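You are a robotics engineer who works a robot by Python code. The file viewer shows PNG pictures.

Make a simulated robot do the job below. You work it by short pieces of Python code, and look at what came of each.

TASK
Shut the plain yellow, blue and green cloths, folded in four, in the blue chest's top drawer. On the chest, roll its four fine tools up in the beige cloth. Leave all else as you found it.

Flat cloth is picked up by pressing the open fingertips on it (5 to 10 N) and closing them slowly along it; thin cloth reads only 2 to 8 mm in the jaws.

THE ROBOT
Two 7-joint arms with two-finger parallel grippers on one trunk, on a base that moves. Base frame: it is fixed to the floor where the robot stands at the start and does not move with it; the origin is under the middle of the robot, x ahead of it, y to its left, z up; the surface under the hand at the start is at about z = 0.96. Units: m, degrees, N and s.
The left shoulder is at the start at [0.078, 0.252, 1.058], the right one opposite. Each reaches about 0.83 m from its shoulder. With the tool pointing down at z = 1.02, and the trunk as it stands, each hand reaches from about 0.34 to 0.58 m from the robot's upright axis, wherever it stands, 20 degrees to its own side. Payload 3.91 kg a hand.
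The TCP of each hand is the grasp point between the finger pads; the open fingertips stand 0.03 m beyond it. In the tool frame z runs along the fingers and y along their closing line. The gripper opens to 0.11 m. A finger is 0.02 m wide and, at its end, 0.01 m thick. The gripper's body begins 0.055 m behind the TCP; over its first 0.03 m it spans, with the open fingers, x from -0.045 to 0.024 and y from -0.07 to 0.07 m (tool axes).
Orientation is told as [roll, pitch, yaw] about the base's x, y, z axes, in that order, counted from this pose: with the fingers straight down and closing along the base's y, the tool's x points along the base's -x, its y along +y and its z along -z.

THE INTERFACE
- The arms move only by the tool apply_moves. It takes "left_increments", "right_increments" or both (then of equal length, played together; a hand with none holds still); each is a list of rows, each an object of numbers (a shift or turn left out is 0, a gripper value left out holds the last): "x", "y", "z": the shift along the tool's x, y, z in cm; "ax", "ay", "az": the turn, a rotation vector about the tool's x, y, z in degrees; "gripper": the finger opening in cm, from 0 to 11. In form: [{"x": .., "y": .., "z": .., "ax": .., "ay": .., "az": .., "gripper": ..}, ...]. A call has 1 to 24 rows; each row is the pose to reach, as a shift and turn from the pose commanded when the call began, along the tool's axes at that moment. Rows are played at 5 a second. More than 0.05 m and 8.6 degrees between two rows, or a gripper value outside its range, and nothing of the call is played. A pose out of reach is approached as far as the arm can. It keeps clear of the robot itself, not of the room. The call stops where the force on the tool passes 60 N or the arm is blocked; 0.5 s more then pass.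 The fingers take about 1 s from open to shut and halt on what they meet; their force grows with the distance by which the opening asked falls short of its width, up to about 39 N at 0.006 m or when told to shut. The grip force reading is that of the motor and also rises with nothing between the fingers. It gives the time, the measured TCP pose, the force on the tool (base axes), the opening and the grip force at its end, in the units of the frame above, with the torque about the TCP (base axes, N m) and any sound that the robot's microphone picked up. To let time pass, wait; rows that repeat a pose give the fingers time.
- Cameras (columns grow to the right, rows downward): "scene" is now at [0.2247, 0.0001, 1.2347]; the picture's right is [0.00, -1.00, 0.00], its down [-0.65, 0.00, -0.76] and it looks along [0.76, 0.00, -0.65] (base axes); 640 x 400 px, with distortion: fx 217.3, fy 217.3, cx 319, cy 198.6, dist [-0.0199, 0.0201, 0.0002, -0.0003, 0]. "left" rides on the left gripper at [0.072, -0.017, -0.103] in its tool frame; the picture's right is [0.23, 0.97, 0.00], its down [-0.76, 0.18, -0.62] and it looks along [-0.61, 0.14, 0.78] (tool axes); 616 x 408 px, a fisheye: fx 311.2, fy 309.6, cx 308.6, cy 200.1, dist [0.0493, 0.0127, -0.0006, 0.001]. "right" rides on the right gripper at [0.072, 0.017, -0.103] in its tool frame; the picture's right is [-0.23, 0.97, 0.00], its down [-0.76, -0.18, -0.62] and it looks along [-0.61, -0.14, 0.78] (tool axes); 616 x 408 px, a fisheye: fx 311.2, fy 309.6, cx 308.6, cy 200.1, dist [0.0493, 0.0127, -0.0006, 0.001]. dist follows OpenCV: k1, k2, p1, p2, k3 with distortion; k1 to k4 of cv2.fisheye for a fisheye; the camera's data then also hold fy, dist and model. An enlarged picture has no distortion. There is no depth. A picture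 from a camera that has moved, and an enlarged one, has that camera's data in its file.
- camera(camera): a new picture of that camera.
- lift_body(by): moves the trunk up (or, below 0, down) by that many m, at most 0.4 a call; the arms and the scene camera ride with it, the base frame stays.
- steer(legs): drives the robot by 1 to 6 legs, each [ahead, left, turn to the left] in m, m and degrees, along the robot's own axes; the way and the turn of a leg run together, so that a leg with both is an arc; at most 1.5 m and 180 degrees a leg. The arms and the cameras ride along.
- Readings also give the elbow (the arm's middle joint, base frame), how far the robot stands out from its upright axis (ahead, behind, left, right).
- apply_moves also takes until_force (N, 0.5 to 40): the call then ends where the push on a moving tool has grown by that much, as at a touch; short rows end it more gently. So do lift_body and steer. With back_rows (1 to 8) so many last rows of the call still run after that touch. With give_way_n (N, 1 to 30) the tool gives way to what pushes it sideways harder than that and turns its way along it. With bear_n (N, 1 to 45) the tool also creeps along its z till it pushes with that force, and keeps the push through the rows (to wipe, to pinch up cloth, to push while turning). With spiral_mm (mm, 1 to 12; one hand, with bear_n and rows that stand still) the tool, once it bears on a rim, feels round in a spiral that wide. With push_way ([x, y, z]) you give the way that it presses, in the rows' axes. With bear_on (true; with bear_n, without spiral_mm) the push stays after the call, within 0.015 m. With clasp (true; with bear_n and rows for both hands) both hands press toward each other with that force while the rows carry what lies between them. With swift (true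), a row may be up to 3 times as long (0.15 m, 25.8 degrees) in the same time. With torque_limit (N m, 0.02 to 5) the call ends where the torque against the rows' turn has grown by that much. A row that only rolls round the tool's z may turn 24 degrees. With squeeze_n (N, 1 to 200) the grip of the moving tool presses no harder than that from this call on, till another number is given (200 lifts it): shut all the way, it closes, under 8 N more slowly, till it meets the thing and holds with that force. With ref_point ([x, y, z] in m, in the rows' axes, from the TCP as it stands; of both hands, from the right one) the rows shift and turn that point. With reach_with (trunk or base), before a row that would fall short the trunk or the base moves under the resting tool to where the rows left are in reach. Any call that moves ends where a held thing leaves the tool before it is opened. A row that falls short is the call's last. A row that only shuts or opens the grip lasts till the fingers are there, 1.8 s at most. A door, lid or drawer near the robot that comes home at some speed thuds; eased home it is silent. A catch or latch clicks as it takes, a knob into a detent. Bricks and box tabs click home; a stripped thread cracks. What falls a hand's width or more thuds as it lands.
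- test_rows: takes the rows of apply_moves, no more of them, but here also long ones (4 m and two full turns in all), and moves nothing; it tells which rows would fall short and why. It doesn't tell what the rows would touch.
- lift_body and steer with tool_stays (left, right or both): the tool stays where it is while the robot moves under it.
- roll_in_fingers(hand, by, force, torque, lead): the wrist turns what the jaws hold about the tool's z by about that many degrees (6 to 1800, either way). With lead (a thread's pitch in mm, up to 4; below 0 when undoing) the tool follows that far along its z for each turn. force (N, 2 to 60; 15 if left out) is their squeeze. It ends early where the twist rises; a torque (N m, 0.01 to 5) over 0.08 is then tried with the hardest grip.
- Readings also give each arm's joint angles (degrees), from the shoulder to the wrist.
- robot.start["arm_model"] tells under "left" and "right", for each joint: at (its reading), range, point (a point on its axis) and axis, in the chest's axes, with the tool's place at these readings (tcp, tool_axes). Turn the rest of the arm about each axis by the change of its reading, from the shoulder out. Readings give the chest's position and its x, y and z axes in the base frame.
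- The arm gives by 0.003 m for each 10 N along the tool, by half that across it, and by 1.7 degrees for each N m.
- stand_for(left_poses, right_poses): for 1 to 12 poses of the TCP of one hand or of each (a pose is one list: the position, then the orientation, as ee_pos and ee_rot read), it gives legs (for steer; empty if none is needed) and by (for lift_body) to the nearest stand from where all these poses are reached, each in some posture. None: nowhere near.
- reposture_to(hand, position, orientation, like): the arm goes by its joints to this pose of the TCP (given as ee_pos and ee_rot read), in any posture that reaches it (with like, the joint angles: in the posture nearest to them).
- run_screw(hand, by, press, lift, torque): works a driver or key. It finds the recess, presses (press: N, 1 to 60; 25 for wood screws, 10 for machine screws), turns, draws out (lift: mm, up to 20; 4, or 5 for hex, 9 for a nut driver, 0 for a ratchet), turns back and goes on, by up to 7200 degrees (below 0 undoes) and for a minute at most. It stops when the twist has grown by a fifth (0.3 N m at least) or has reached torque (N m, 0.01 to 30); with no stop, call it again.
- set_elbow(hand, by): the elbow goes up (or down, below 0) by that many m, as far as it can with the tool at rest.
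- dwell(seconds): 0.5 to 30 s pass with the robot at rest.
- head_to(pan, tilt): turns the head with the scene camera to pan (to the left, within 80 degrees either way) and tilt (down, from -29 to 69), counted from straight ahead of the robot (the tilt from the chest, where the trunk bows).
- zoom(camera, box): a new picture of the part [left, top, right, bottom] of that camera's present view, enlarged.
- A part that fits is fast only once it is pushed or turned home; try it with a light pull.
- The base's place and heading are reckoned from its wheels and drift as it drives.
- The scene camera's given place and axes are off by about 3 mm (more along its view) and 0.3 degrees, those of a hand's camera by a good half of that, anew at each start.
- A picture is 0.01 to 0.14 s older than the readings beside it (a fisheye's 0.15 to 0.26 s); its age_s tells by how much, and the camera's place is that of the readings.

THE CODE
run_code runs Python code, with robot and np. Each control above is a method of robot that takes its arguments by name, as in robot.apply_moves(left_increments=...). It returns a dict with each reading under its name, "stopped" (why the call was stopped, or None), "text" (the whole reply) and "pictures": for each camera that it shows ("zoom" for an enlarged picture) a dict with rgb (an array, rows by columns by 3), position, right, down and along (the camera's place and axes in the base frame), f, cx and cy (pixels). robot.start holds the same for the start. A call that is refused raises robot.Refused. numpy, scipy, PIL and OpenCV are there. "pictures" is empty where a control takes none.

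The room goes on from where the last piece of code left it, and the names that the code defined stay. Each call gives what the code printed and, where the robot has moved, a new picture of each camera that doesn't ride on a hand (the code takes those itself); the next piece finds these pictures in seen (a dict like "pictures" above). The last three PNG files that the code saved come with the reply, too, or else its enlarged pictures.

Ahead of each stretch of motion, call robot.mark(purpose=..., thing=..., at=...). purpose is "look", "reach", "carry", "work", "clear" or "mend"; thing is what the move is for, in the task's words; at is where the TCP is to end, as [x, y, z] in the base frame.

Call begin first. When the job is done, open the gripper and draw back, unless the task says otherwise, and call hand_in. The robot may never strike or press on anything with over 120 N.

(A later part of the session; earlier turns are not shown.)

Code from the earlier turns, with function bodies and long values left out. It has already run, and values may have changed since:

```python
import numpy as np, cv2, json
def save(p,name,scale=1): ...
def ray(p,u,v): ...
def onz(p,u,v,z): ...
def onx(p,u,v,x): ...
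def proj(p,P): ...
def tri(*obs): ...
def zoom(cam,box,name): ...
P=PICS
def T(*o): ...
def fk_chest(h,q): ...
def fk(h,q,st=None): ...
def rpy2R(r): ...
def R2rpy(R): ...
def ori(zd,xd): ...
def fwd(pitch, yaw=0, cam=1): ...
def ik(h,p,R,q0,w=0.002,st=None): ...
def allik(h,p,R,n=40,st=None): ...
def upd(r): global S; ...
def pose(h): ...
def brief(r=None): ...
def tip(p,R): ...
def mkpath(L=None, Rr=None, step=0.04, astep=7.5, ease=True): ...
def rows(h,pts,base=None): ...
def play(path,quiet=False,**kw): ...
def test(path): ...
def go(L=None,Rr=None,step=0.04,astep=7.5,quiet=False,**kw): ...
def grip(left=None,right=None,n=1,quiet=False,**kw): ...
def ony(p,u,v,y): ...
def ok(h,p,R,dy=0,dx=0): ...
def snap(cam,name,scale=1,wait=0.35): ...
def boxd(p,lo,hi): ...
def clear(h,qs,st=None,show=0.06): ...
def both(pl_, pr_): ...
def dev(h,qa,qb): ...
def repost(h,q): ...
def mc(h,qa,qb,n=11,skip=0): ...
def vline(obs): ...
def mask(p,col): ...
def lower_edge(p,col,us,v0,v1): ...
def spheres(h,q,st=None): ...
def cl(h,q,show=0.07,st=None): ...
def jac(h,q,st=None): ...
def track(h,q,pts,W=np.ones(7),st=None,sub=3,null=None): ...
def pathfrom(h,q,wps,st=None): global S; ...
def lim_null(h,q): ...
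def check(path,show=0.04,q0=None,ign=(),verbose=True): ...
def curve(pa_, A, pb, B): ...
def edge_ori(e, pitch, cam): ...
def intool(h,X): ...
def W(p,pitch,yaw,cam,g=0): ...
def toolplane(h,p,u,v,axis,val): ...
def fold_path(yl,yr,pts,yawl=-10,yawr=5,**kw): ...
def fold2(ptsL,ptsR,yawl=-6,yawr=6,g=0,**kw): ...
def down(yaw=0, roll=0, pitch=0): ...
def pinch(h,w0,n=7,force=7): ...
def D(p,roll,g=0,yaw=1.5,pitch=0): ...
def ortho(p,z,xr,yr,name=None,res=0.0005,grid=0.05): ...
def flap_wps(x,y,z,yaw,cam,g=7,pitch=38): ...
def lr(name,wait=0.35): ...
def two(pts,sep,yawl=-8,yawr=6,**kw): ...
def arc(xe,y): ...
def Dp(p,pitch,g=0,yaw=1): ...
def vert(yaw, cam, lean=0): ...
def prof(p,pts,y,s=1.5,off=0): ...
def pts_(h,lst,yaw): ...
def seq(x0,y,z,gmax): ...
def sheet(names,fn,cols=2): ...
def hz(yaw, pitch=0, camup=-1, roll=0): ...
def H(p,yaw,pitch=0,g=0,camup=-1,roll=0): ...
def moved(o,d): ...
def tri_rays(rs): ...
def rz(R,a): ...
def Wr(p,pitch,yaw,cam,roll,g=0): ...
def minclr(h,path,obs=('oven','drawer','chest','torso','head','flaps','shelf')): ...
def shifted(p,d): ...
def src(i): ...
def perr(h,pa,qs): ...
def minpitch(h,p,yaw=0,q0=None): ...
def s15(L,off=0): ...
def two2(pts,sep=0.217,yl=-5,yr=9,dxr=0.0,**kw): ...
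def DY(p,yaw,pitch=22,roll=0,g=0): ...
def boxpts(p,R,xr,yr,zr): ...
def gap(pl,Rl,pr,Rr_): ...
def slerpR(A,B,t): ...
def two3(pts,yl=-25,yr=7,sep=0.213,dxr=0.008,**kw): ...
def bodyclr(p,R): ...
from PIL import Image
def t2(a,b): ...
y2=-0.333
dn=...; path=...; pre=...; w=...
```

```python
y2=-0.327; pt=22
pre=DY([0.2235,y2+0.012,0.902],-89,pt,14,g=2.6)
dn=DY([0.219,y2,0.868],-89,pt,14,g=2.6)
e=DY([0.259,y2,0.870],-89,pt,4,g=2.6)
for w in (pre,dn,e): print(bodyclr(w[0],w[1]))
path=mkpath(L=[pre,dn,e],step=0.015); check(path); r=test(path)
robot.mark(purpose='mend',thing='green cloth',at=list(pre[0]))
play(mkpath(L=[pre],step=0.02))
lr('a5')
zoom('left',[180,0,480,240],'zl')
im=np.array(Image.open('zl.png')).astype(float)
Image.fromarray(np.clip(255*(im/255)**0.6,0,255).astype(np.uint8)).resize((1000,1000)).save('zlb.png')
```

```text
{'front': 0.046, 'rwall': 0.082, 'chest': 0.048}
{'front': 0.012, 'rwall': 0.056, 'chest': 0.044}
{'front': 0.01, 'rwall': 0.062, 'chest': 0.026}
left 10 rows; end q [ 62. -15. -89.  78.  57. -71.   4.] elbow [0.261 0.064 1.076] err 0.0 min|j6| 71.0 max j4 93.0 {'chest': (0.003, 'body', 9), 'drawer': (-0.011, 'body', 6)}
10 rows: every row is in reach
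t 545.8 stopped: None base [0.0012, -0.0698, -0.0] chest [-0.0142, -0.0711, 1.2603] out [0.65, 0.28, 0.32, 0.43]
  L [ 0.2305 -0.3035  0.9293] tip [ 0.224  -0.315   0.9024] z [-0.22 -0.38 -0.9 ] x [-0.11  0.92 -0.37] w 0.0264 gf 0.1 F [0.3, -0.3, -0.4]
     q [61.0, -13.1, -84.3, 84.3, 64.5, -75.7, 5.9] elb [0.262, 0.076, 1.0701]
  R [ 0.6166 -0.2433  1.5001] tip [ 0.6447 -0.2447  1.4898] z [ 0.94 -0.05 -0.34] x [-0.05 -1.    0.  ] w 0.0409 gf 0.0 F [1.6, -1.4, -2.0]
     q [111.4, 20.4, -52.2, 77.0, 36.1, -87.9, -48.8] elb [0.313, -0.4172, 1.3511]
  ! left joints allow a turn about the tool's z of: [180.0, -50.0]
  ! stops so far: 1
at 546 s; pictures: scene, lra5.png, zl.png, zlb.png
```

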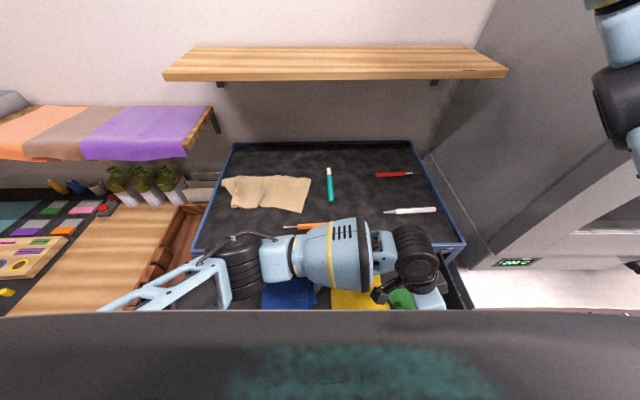

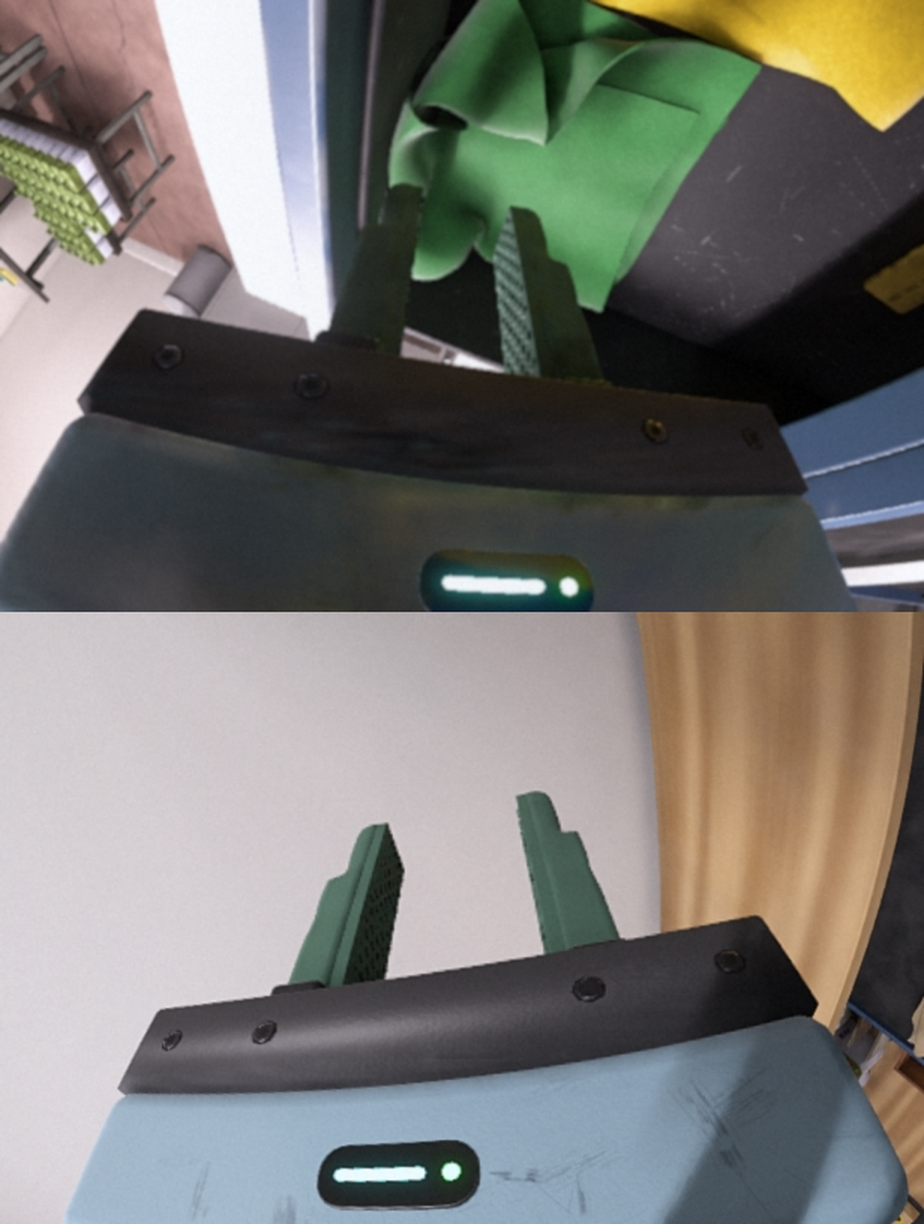

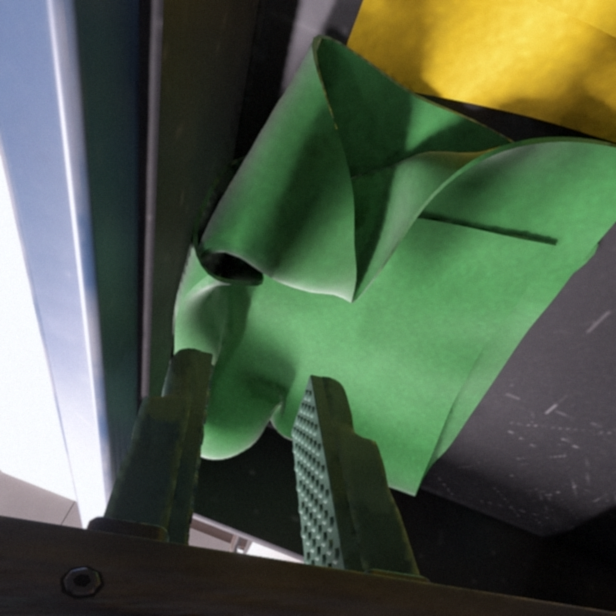

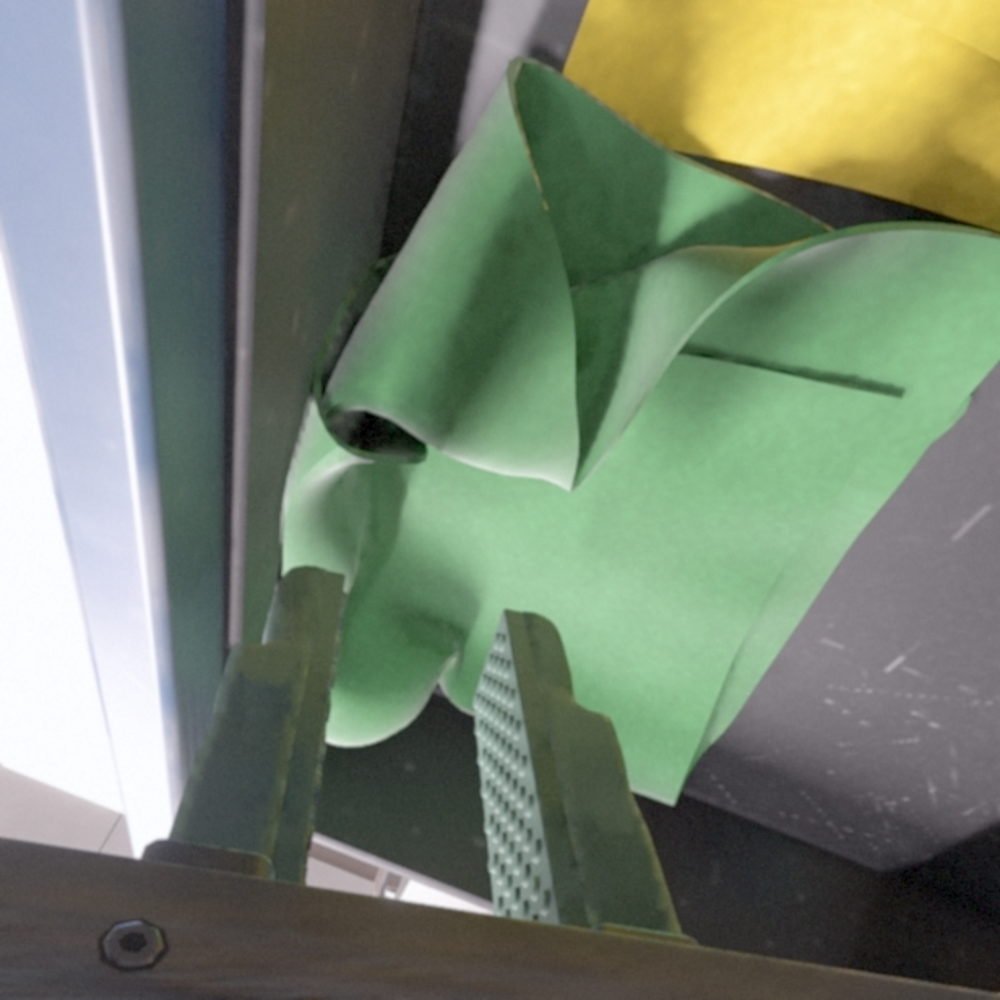

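```python
def t3(a,b):
    return T(('la4',a[0],a[1],1.5),('la5',b[0],b[1],1.5))
for n,a,b in [('inner crest',(492,51),(545,144)),('outer crest left',(427,45),(467,127)),('right hem corner',(563,198),(600,312)),('outer corner',(613,3),(700,112)),('right loop',(392,196),(425,280)),('kink',(445,143),(484,222)),('shoulder',(380,25),(412,98))]:
    print(n,t3(a,b))
```

```text
inner crest (array([ 0.2396, -0.3074,  0.8557]), [0.0008, 0.0008])
outer crest left (array([ 0.2117, -0.3023,  0.8712]), [0.0009, 0.0009])
right hem corner (array([ 0.3047, -0.3861,  0.8596]), [0.001, 0.001])
outer corner (array([ 0.2881, -0.2776,  0.8318]), [0.0001, 0.0001])
right loop (array([ 0.2116, -0.4032,  0.8727]), [0.0024, 0.0024])
kink (array([ 0.2316, -0.3914,  0.8318]), [0.0015, 0.0015])
shoulder (array([ 0.1933, -0.2911,  0.8816]), [0.0009, 0.0009])
at 546 s; pictures: none, as the robot has not moved
```

```python
y2=-0.329; pt=22
w1=DY([0.215,y2+0.004,0.886],-89,pt,13,g=2.2)
dn=DY([0.2145,y2,0.863],-89,pt,13,g=2.2)
print(bodyclr(dn[0],dn[1]))
path=mkpath(L=[w1,dn],step=0.008); test(path)
robot.mark(purpose='mend',thing='green cloth',at=list(dn[0]))
play(path,until_force=4)
lr('a6')
zoom('left',[180,0,480,240],'zl')
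im=np.array(Image.open('zl.png')).astype(float)
Image.fromarray(np.clip(255*(im/255)**0.6,0,255).astype(np.uint8)).resize((1000,1000)).save('zlb.png')
```

```text
{'front': 0.007, 'rwall': 0.054, 'chest': 0.049}
7 rows: every row is in reach
ENDED EARLY stopped in row 6 (left hand): the force on the tool changed by as much as was asked; the commanded pose now lies on the row's line, as far along as the tool got 0.015621051350051684
t 548.2 stopped: stopped in row 6 (left hand): the force on the tool changed by as much as was asked; the commanded pose now lies on the row's line, as far along as the tool got base [0.0012, -0.0698, -0.0] chest [-0.0146, -0.0712, 1.2606] out [0.65, 0.28, 0.32, 0.43]
  L [ 0.2212 -0.3158  0.9056] tip [ 0.2152 -0.3273  0.8785] z [-0.2  -0.38 -0.9 ] x [-0.1   0.92 -0.37] w 0.0232 gf 0.0 F [0.9, -0.9, -0.4]
     q [64.5, -15.1, -92.1, 80.7, 67.3, -67.8, 7.5] elb [0.2672, 0.065, 1.085]
  R [ 0.6167 -0.2435  1.4999] tip [ 0.6448 -0.2449  1.4896] z [ 0.94 -0.05 -0.34] x [-0.05 -1.    0.  ] w 0.0409 gf 0.0 F [1.1, -1.5, -2.4]
     q [111.2, 20.4, -52.3, 76.9, 36.1, -87.8, -48.7] elb [0.312, -0.4169, 1.3511]
  ! left joints allow a turn about the tool's z of: [180.0, -30.0]
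  ! stops so far: 1
  ! stopped in row 6 (left hand): the force on the tool changed by as much as was asked; the commanded pose now lies on the row's line, as far along as the tool got
at 548 s; pictures: scene, lra6.png, zl.png, zlb.png
```

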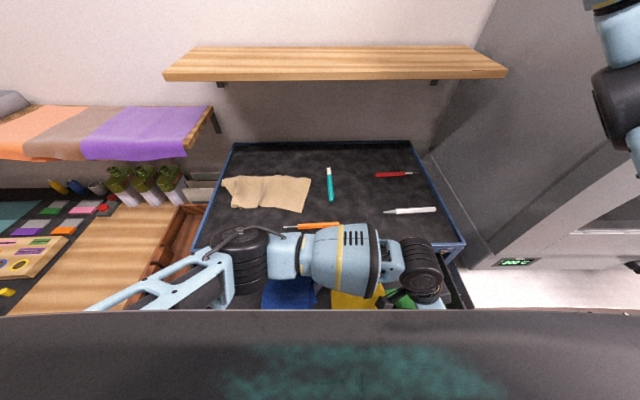

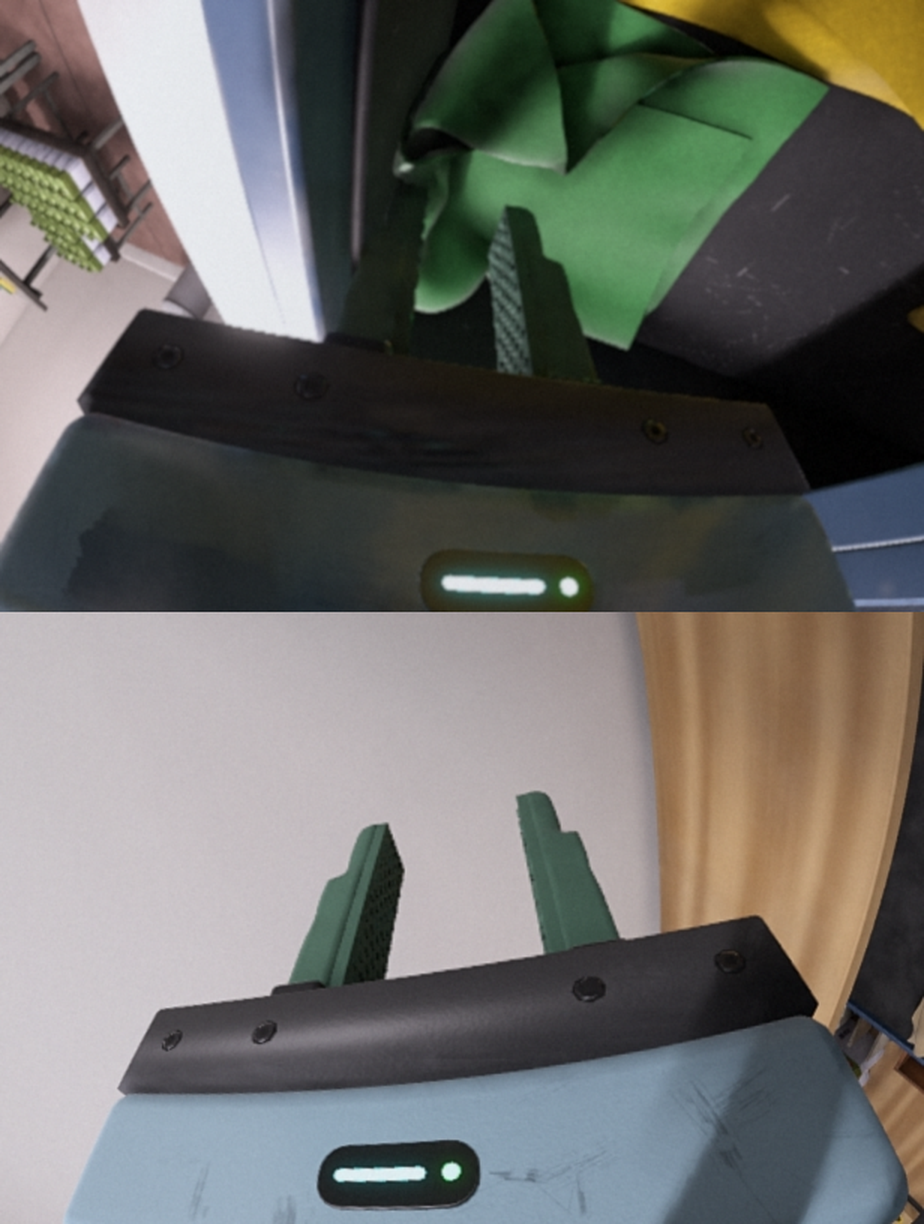

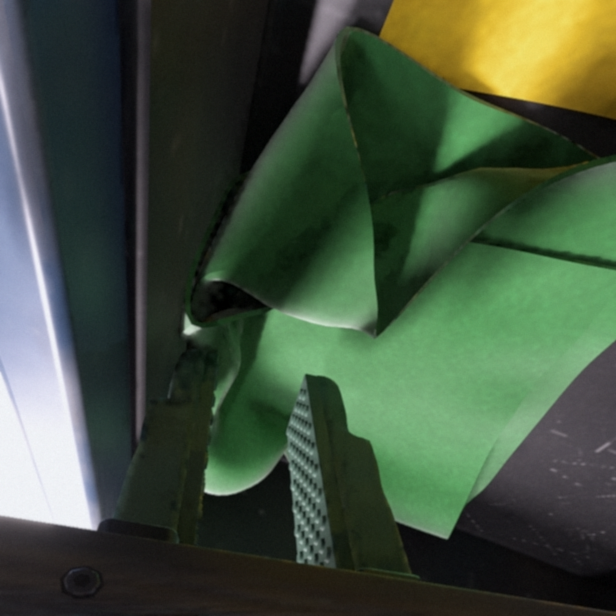

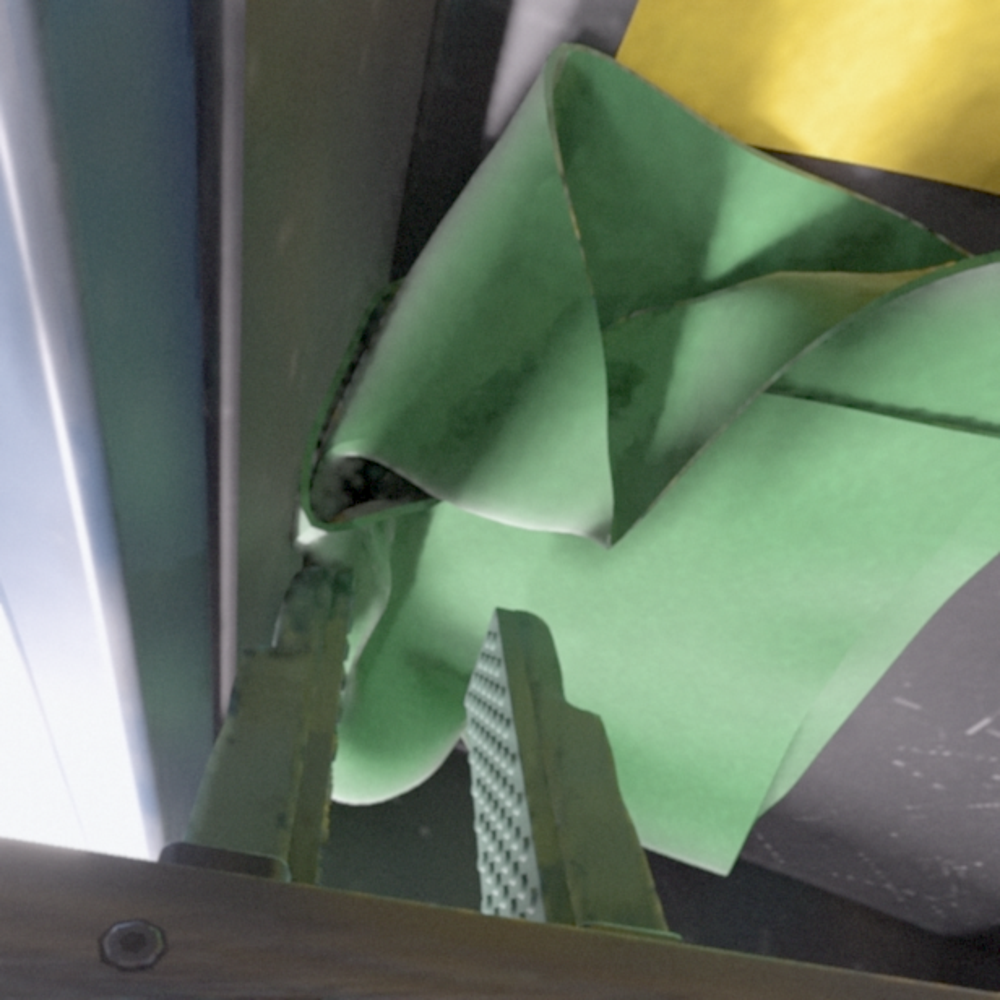

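```python
w1=DY([0.219,y2+0.001,0.876],-89,pt,13,g=2.3)
dn=DY([0.2195,y2,0.863],-89,pt,13,g=2.3)
path=mkpath(L=[w1,dn],step=0.006)
robot.mark(purpose='mend',thing='green cloth',at=list(dn[0]))
play(path,until_force=5)
lr('a7')
zoom('left',[180,0,480,240],'zl')
im=np.array(Image.open('zl.png')).astype(float)
Image.fromarray(np.clip(255*(im/255)**0.6,0,255).astype(np.uint8)).resize((1000,1000)).save('zlb.png')
```

```text
t 549.5 stopped: None base [0.0012, -0.0698, -0.0] chest [-0.014, -0.0711, 1.2603] out [0.65, 0.28, 0.32, 0.43]
  L [ 0.2253 -0.3177  0.8906] tip [ 0.2192 -0.3289  0.8634] z [-0.2  -0.37 -0.91] x [-0.1   0.93 -0.36] w 0.0232 gf 0.1 F [0.7, -0.3, 0.2]
     q [65.0, -15.9, -94.3, 77.8, 68.7, -65.5, 6.3] elb [0.2669, 0.061, 1.0871]
  R [ 0.6168 -0.2435  1.5   ] tip [ 0.6449 -0.2449  1.4897] z [ 0.94 -0.05 -0.34] x [-0.05 -1.    0.  ] w 0.0409 gf 0.2 F [1.3, -1.7, -1.9]
     q [111.4, 20.4, -52.2, 77.0, 36.1, -87.9, -48.7] elb [0.3129, -0.417, 1.3511]
  ! left joints allow a turn about the tool's z of: [130.0, -10.0]
  ! stops so far: 1
at 550 s; pictures: scene, lra7.png, zl.png, zlb.png
```

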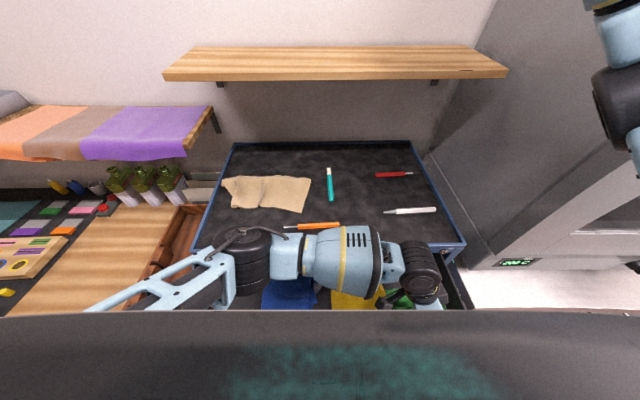

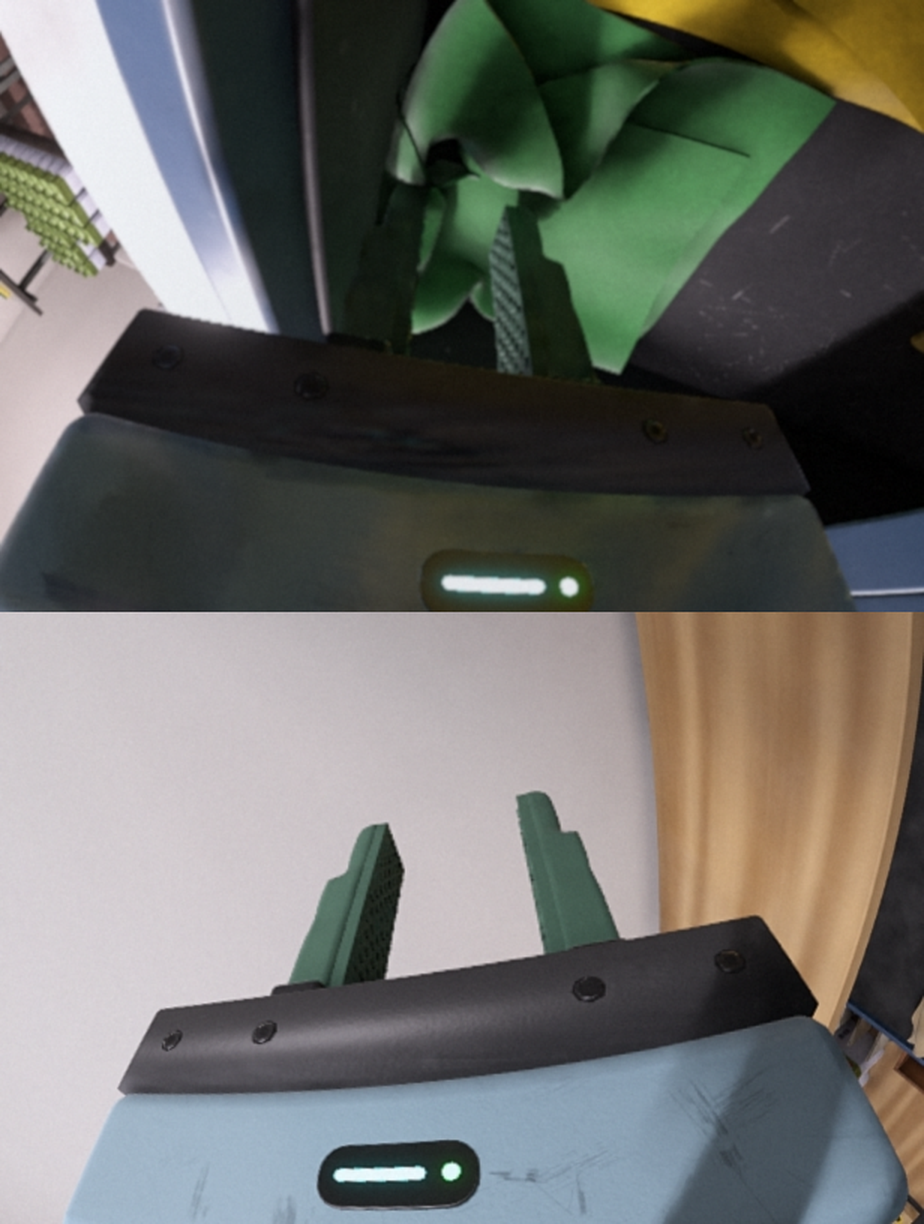

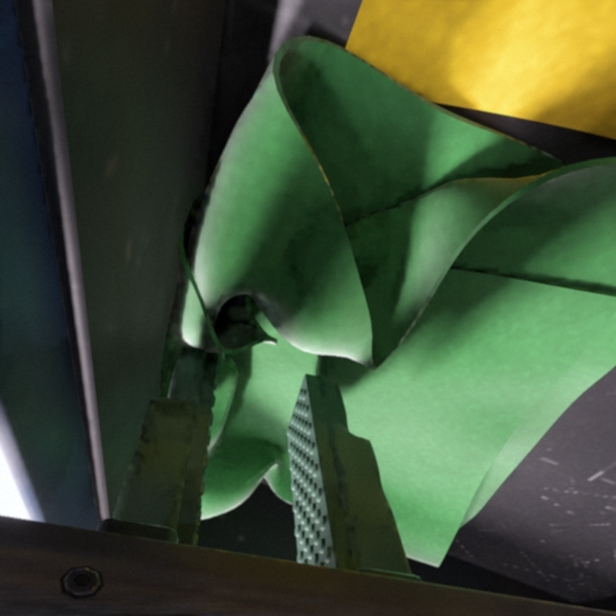

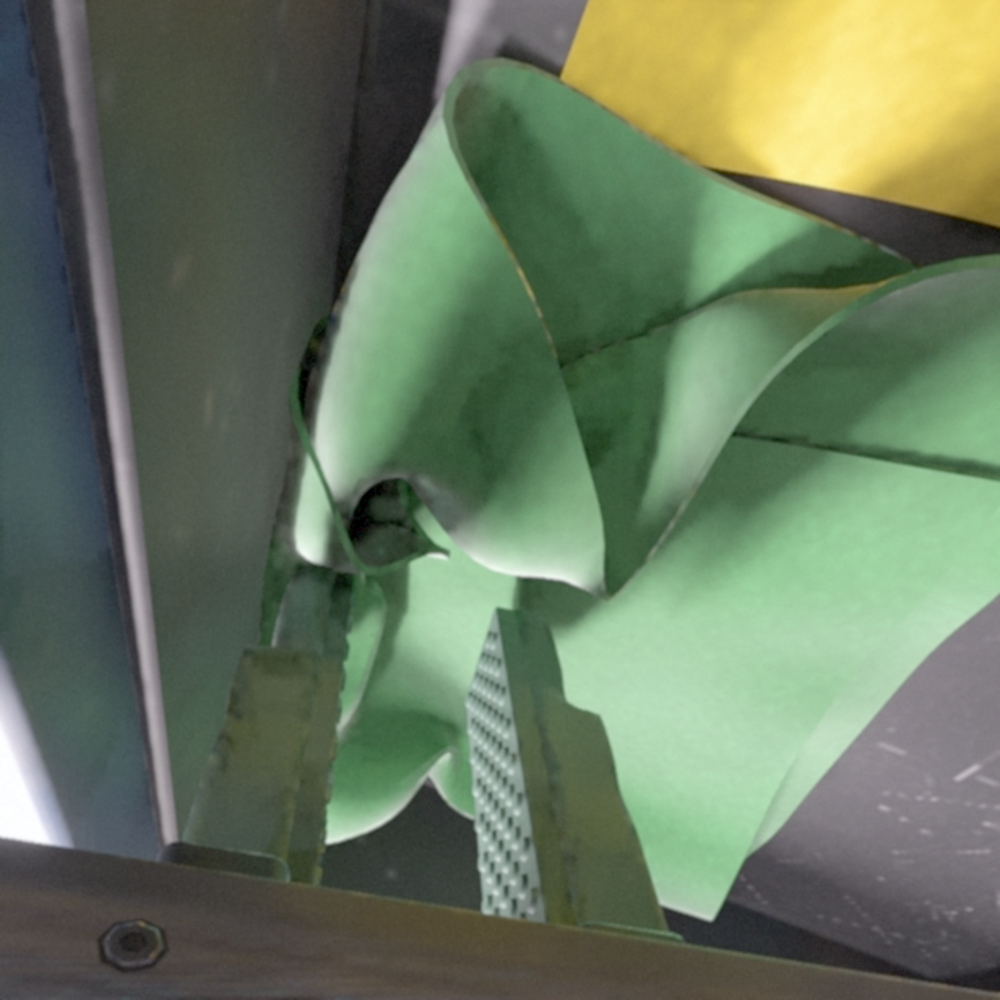

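```python
robot.mark(purpose='mend',thing='green cloth',at=list(dn[0]))
ws=[DY([0.2185,y2,0.862],-89,pt,13,g=1.7),DY([0.2175,y2,0.861],-89,pt,12,g=1.2)]
play(mkpath(L=ws,step=0.002),until_force=6,quiet=True)
grip(left=0,n=2)
lr('a8')
zoom('left',[180,0,480,240],'zl')
im=np.array(Image.open('zl.png')).astype(float)
Image.fromarray(np.clip(255*(im/255)**0.6,0,255).astype(np.uint8)).resize((1000,1000)).save('zlb.png')
```

```text
t 550.8 stopped: None base [0.0012, -0.0698, -0.0] chest [-0.0143, -0.071, 1.2603] out [0.65, 0.28, 0.32, 0.43]
  L [ 0.2231 -0.3172  0.8885] tip [ 0.2176 -0.3285  0.8612] z [-0.18 -0.38 -0.91] x [-0.1   0.93 -0.36] w 0.0 gf 29.7 F [0.4, -0.2, 1.9]
     q [64.8, -15.8, -94.9, 78.6, 67.2, -65.2, 7.6] elb [0.2661, 0.0621, 1.0858]
  R [ 0.6167 -0.2433  1.4998] tip [ 0.6448 -0.2447  1.4895] z [ 0.94 -0.05 -0.34] x [-0.05 -1.    0.  ] w 0.0409 gf 0.0 F [1.4, -1.5, -2.2]
     q [111.3, 20.4, -52.2, 77.0, 36.1, -87.9, -48.7] elb [0.3128, -0.4171, 1.35]
  ! left joints allow a turn about the tool's z of: [110.0, -10.0]
  ! stops so far: 1
at 551 s; pictures: scene, lra8.png, zl.png, zlb.png
```

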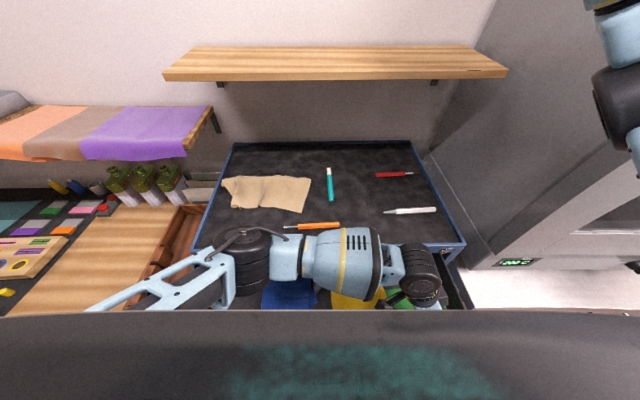

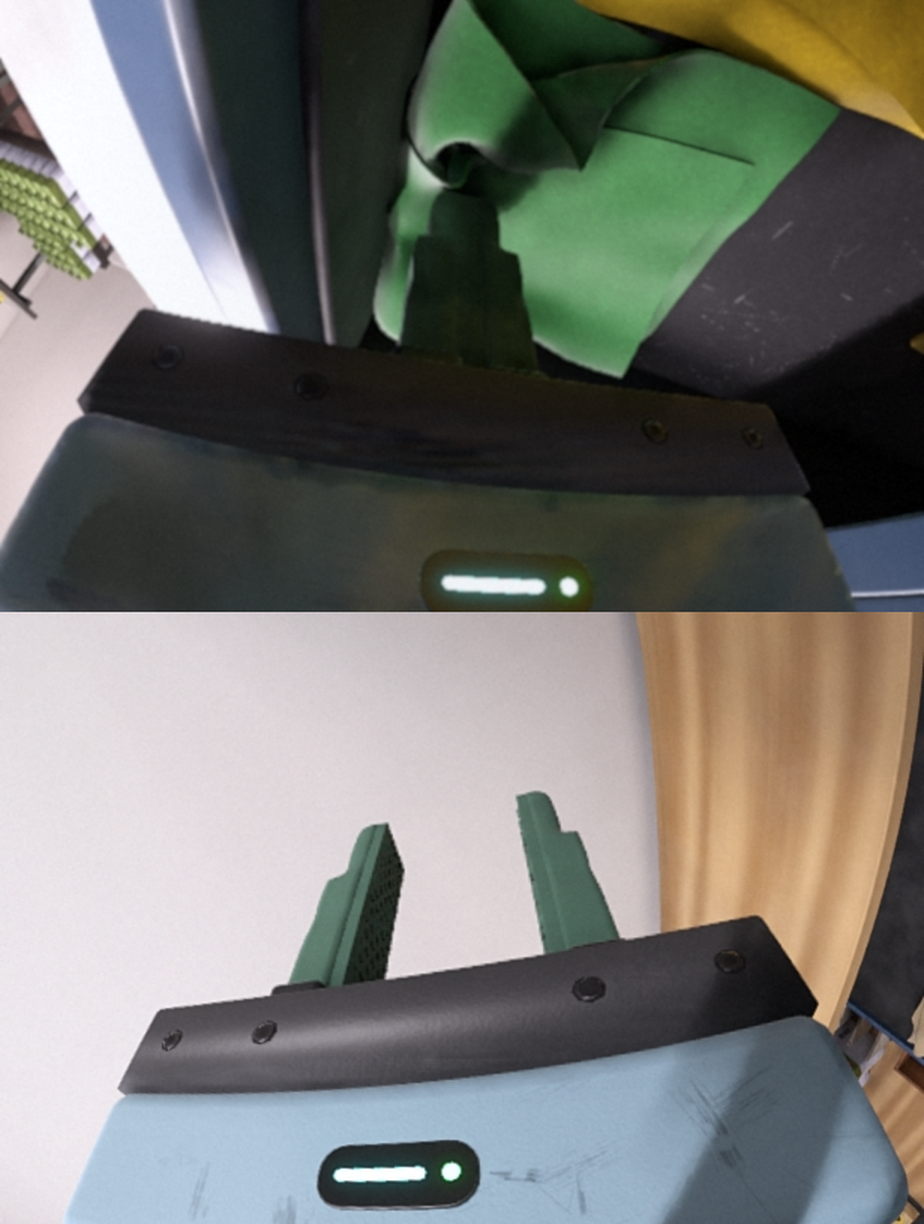

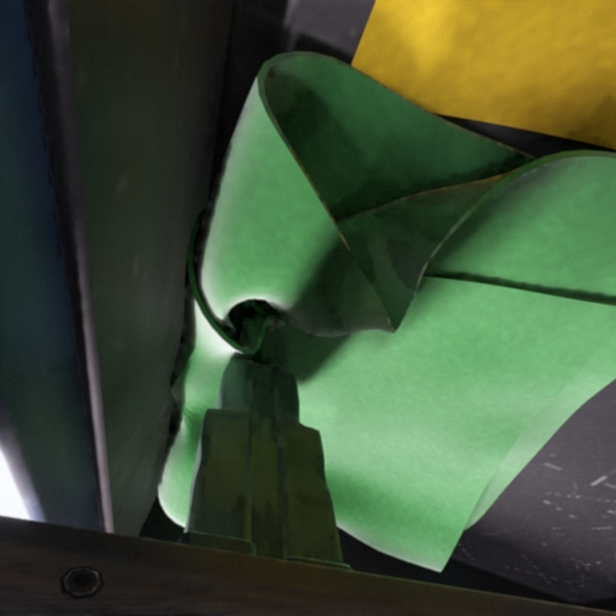

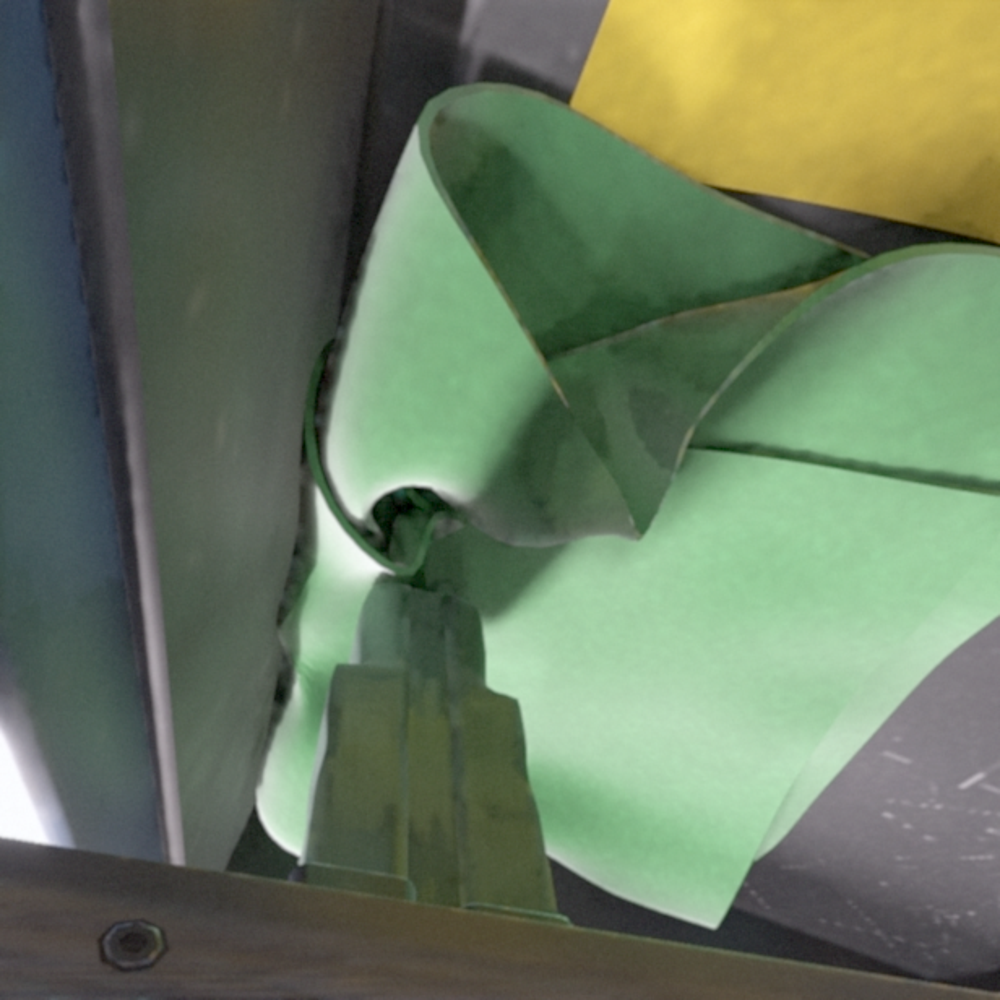

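```python
import re
# find how I did the earlier finger drag
def drag(h,wps,F=3,step=0.006,pre=2):
    p0,R_=pose(h)
    pa=mkpath(L=wps,step=step) if h=='left' else mkpath(Rr=wps,step=step)
    pa[h]=[(p0,R_,pa[h][0][2])]*pre+pa[h]
    return play(pa,bear_n=F,push_way=[float(v) for v in R_.T@np.array([0,0,-1.])])
def zb(cam,box,name='zlb',g=0.6,size=1000):
    z_=zoom(cam,box,'ztmp')
    import os
    try: os.remove('ztmp.png')
    except Exception: pass
    im=Image.fromarray((np.clip(z_['rgb']/255.,0,1)**g*255).astype(np.uint8))
    im=im.resize((size,int(size*im.size[1]/im.size[0])),Image.LANCZOS); im.save(name+'.png'); P[name]=z_; z_['scale']=size/z_['rgb'].shape[1]
    return z_
w=DY([0.2326,-0.3285,0.8612],-89,pt,11,g=0)
robot.mark(purpose='mend',thing='green cloth',at=list(w[0]))
drag('left',[w],F=3)
lr('a9')
zb('left',[180,0,520,260])
for n in ('la8','la9'): print(n,P[n]['position'])
print([np.round(onz(P['la8'],u/1.5,v/1.5,0.855),3) for u,v in [(838,110),(753,162),(622,378)]])
```

```text
t 552.4 stopped: None base [0.0012, -0.0698, -0.0] chest [-0.0142, -0.071, 1.2603] out [0.65, 0.28, 0.32, 0.43]
  L [ 0.2374 -0.3175  0.8857] tip [ 0.2323 -0.329   0.8585] z [-0.17 -0.38 -0.91] x [-0.09  0.92 -0.37] w 0.0 gf 29.9 F [0.2, -0.6, -0.1]
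     q [65.0, -15.6, -94.4, 76.8, 67.2, -64.4, 5.3] elb [0.2671, 0.063, 1.0869]
  R [ 0.6166 -0.2433  1.5   ] tip [ 0.6447 -0.2447  1.4897] z [ 0.94 -0.05 -0.34] x [-0.05 -1.    0.  ] w 0.0409 gf 0.1 F [1.3, -1.7, -2.3]
     q [111.3, 20.4, -52.2, 77.0, 36.1, -87.9, -48.8] elb [0.3132, -0.4171, 1.351]
  ! left joints allow a turn about the tool's z of: [130.0, -20.0]
  ! stops so far: 1
la8 [ 0.2181 -0.2118  0.9591]
la9 [ 0.2314 -0.2112  0.9554]
[array([ 0.288, -0.242,  0.855]), array([ 0.28 , -0.267,  0.855]), array([ 0.315, -0.397,  0.855])]
at 552 s; pictures: scene, lra9.png, zlb.png
```

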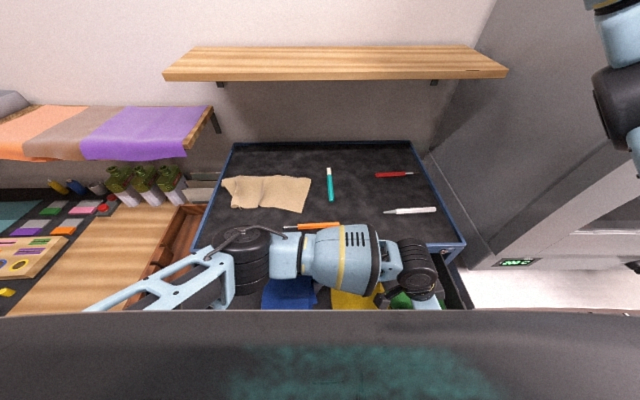

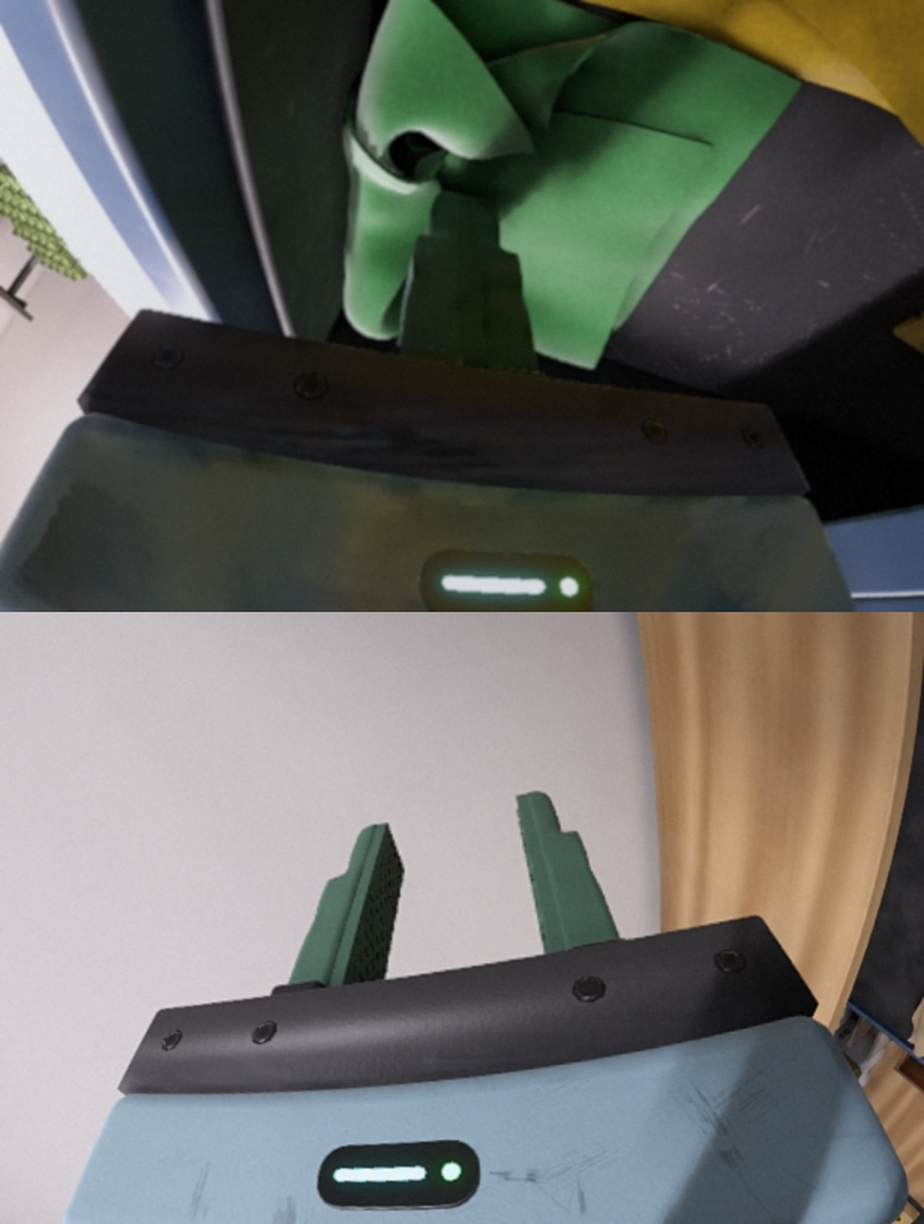

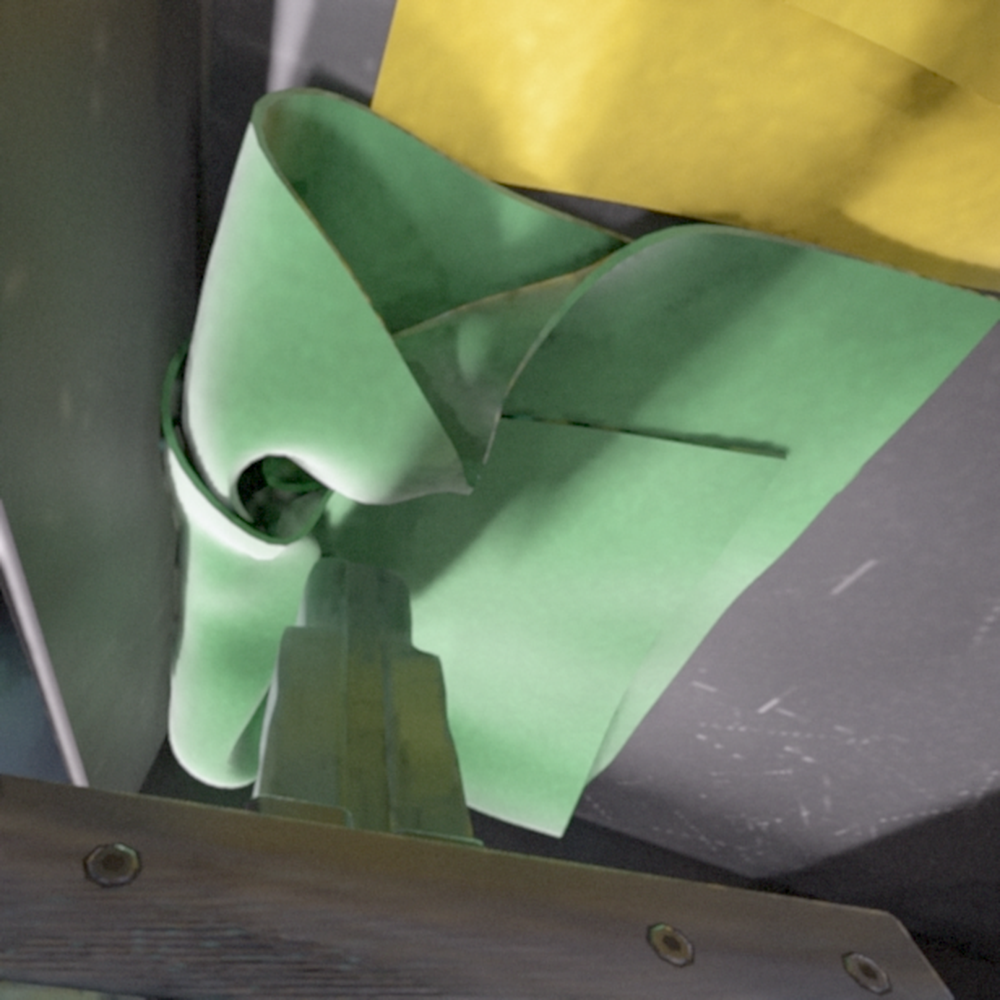

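```python
print([np.round(onz(P['la9'],u/1.5,v/1.5,0.855),3) for u,v in [(803,83),(712,143),(597,369)]])
w=DY([0.234,-0.3295,0.851],-89,pt,10,g=0); print(bodyclr(w[0],w[1]))
robot.mark(purpose='mend',thing='green cloth',at=list(w[0]))
r=play(mkpath(L=[w],step=0.004),until_force=3)
```

```text
[array([ 0.289, -0.241,  0.855]), array([ 0.281, -0.267,  0.855]), array([ 0.315, -0.397,  0.855])]
{'front': 0.0, 'rwall': 0.052, 'chest': 0.035}
ENDED EARLY stopped in row 2 (left hand): the force on the tool changed by as much as was asked; the commanded pose now lies on the row's line, as far along as the tool got 0.005853785304120904
t 553.8 stopped: stopped in row 2 (left hand): the force on the tool changed by as much as was asked; the commanded pose now lies on the row's line, as far along as the tool got base [0.0012, -0.0699, -0.0] chest [-0.0149, -0.0711, 1.2609] out [0.65, 0.28, 0.32, 0.43]
  L [ 0.238  -0.3178  0.8842] tip [ 0.2331 -0.3291  0.8568] z [-0.16 -0.38 -0.91] x [-0.09  0.93 -0.37] w 0.0 gf 29.8 F [0.3, -0.3, 0.8]
     q [68.8, -16.4, -98.9, 76.2, 71.2, -60.6, 7.0] elb [0.2751, 0.0589, 1.105]
  R [ 0.6169 -0.2433  1.4995] tip [ 0.645  -0.2447  1.4892] z [ 0.94 -0.05 -0.34] x [-0.05 -1.    0.  ] w 0.0409 gf 0.0 F [1.0, -1.2, -2.3]
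     q [111.0, 20.4, -52.3, 76.9, 36.0, -87.7, -48.7] elb [0.312, -0.417, 1.3508]
  ! left joints allow a turn about the tool's z of: [60.0, -50.0]
  ! stops so far: 1
  ! stopped in row 2 (left hand): the force on the tool changed by as much as was asked; the commanded pose now lies on the row's line, as far along as the tool got
at 554 s; pictures: scene
```

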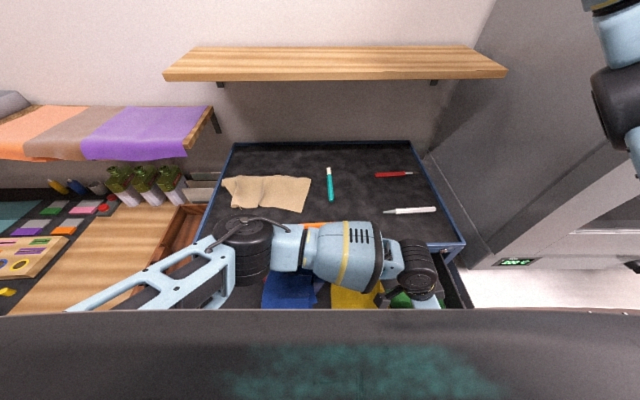

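```python
w=DY([0.244,-0.3291,0.8568],-89,pt,9.5,g=0)
robot.mark(purpose='mend',thing='green cloth',at=list(w[0]))
drag('left',[w],F=5,step=0.004,pre=4)
lr('a10')
zb('left',[150,0,520,280])
```

```text
t 555.8 stopped: None base [0.0012, -0.0698, -0.0] chest [-0.0152, -0.0709, 1.2609] out [0.65, 0.28, 0.32, 0.43]
  L [ 0.2469 -0.3181  0.8833] tip [ 0.2425 -0.3294  0.8559] z [-0.15 -0.38 -0.91] x [-0.08  0.93 -0.37] w 0.0 gf 29.4 F [-0.8, 0.4, 4.9]
     q [69.0, -16.6, -98.7, 74.9, 71.1, -60.5, 5.6] elb [0.2759, 0.0581, 1.106]
  R [ 0.6167 -0.2431  1.4993] tip [ 0.6448 -0.2445  1.489 ] z [ 0.94 -0.05 -0.34] x [-0.05 -1.    0.  ] w 0.0409 gf 0.0 F [1.5, -1.2, -2.5]
     q [110.9, 20.4, -52.3, 76.9, 36.0, -87.7, -48.7] elb [0.312, -0.417, 1.3501]
  ! left joints allow a turn about the tool's z of: [60.0, -50.0]
  ! stops so far: 1
at 556 s; pictures: scene, lra10.png, zlb.png
```

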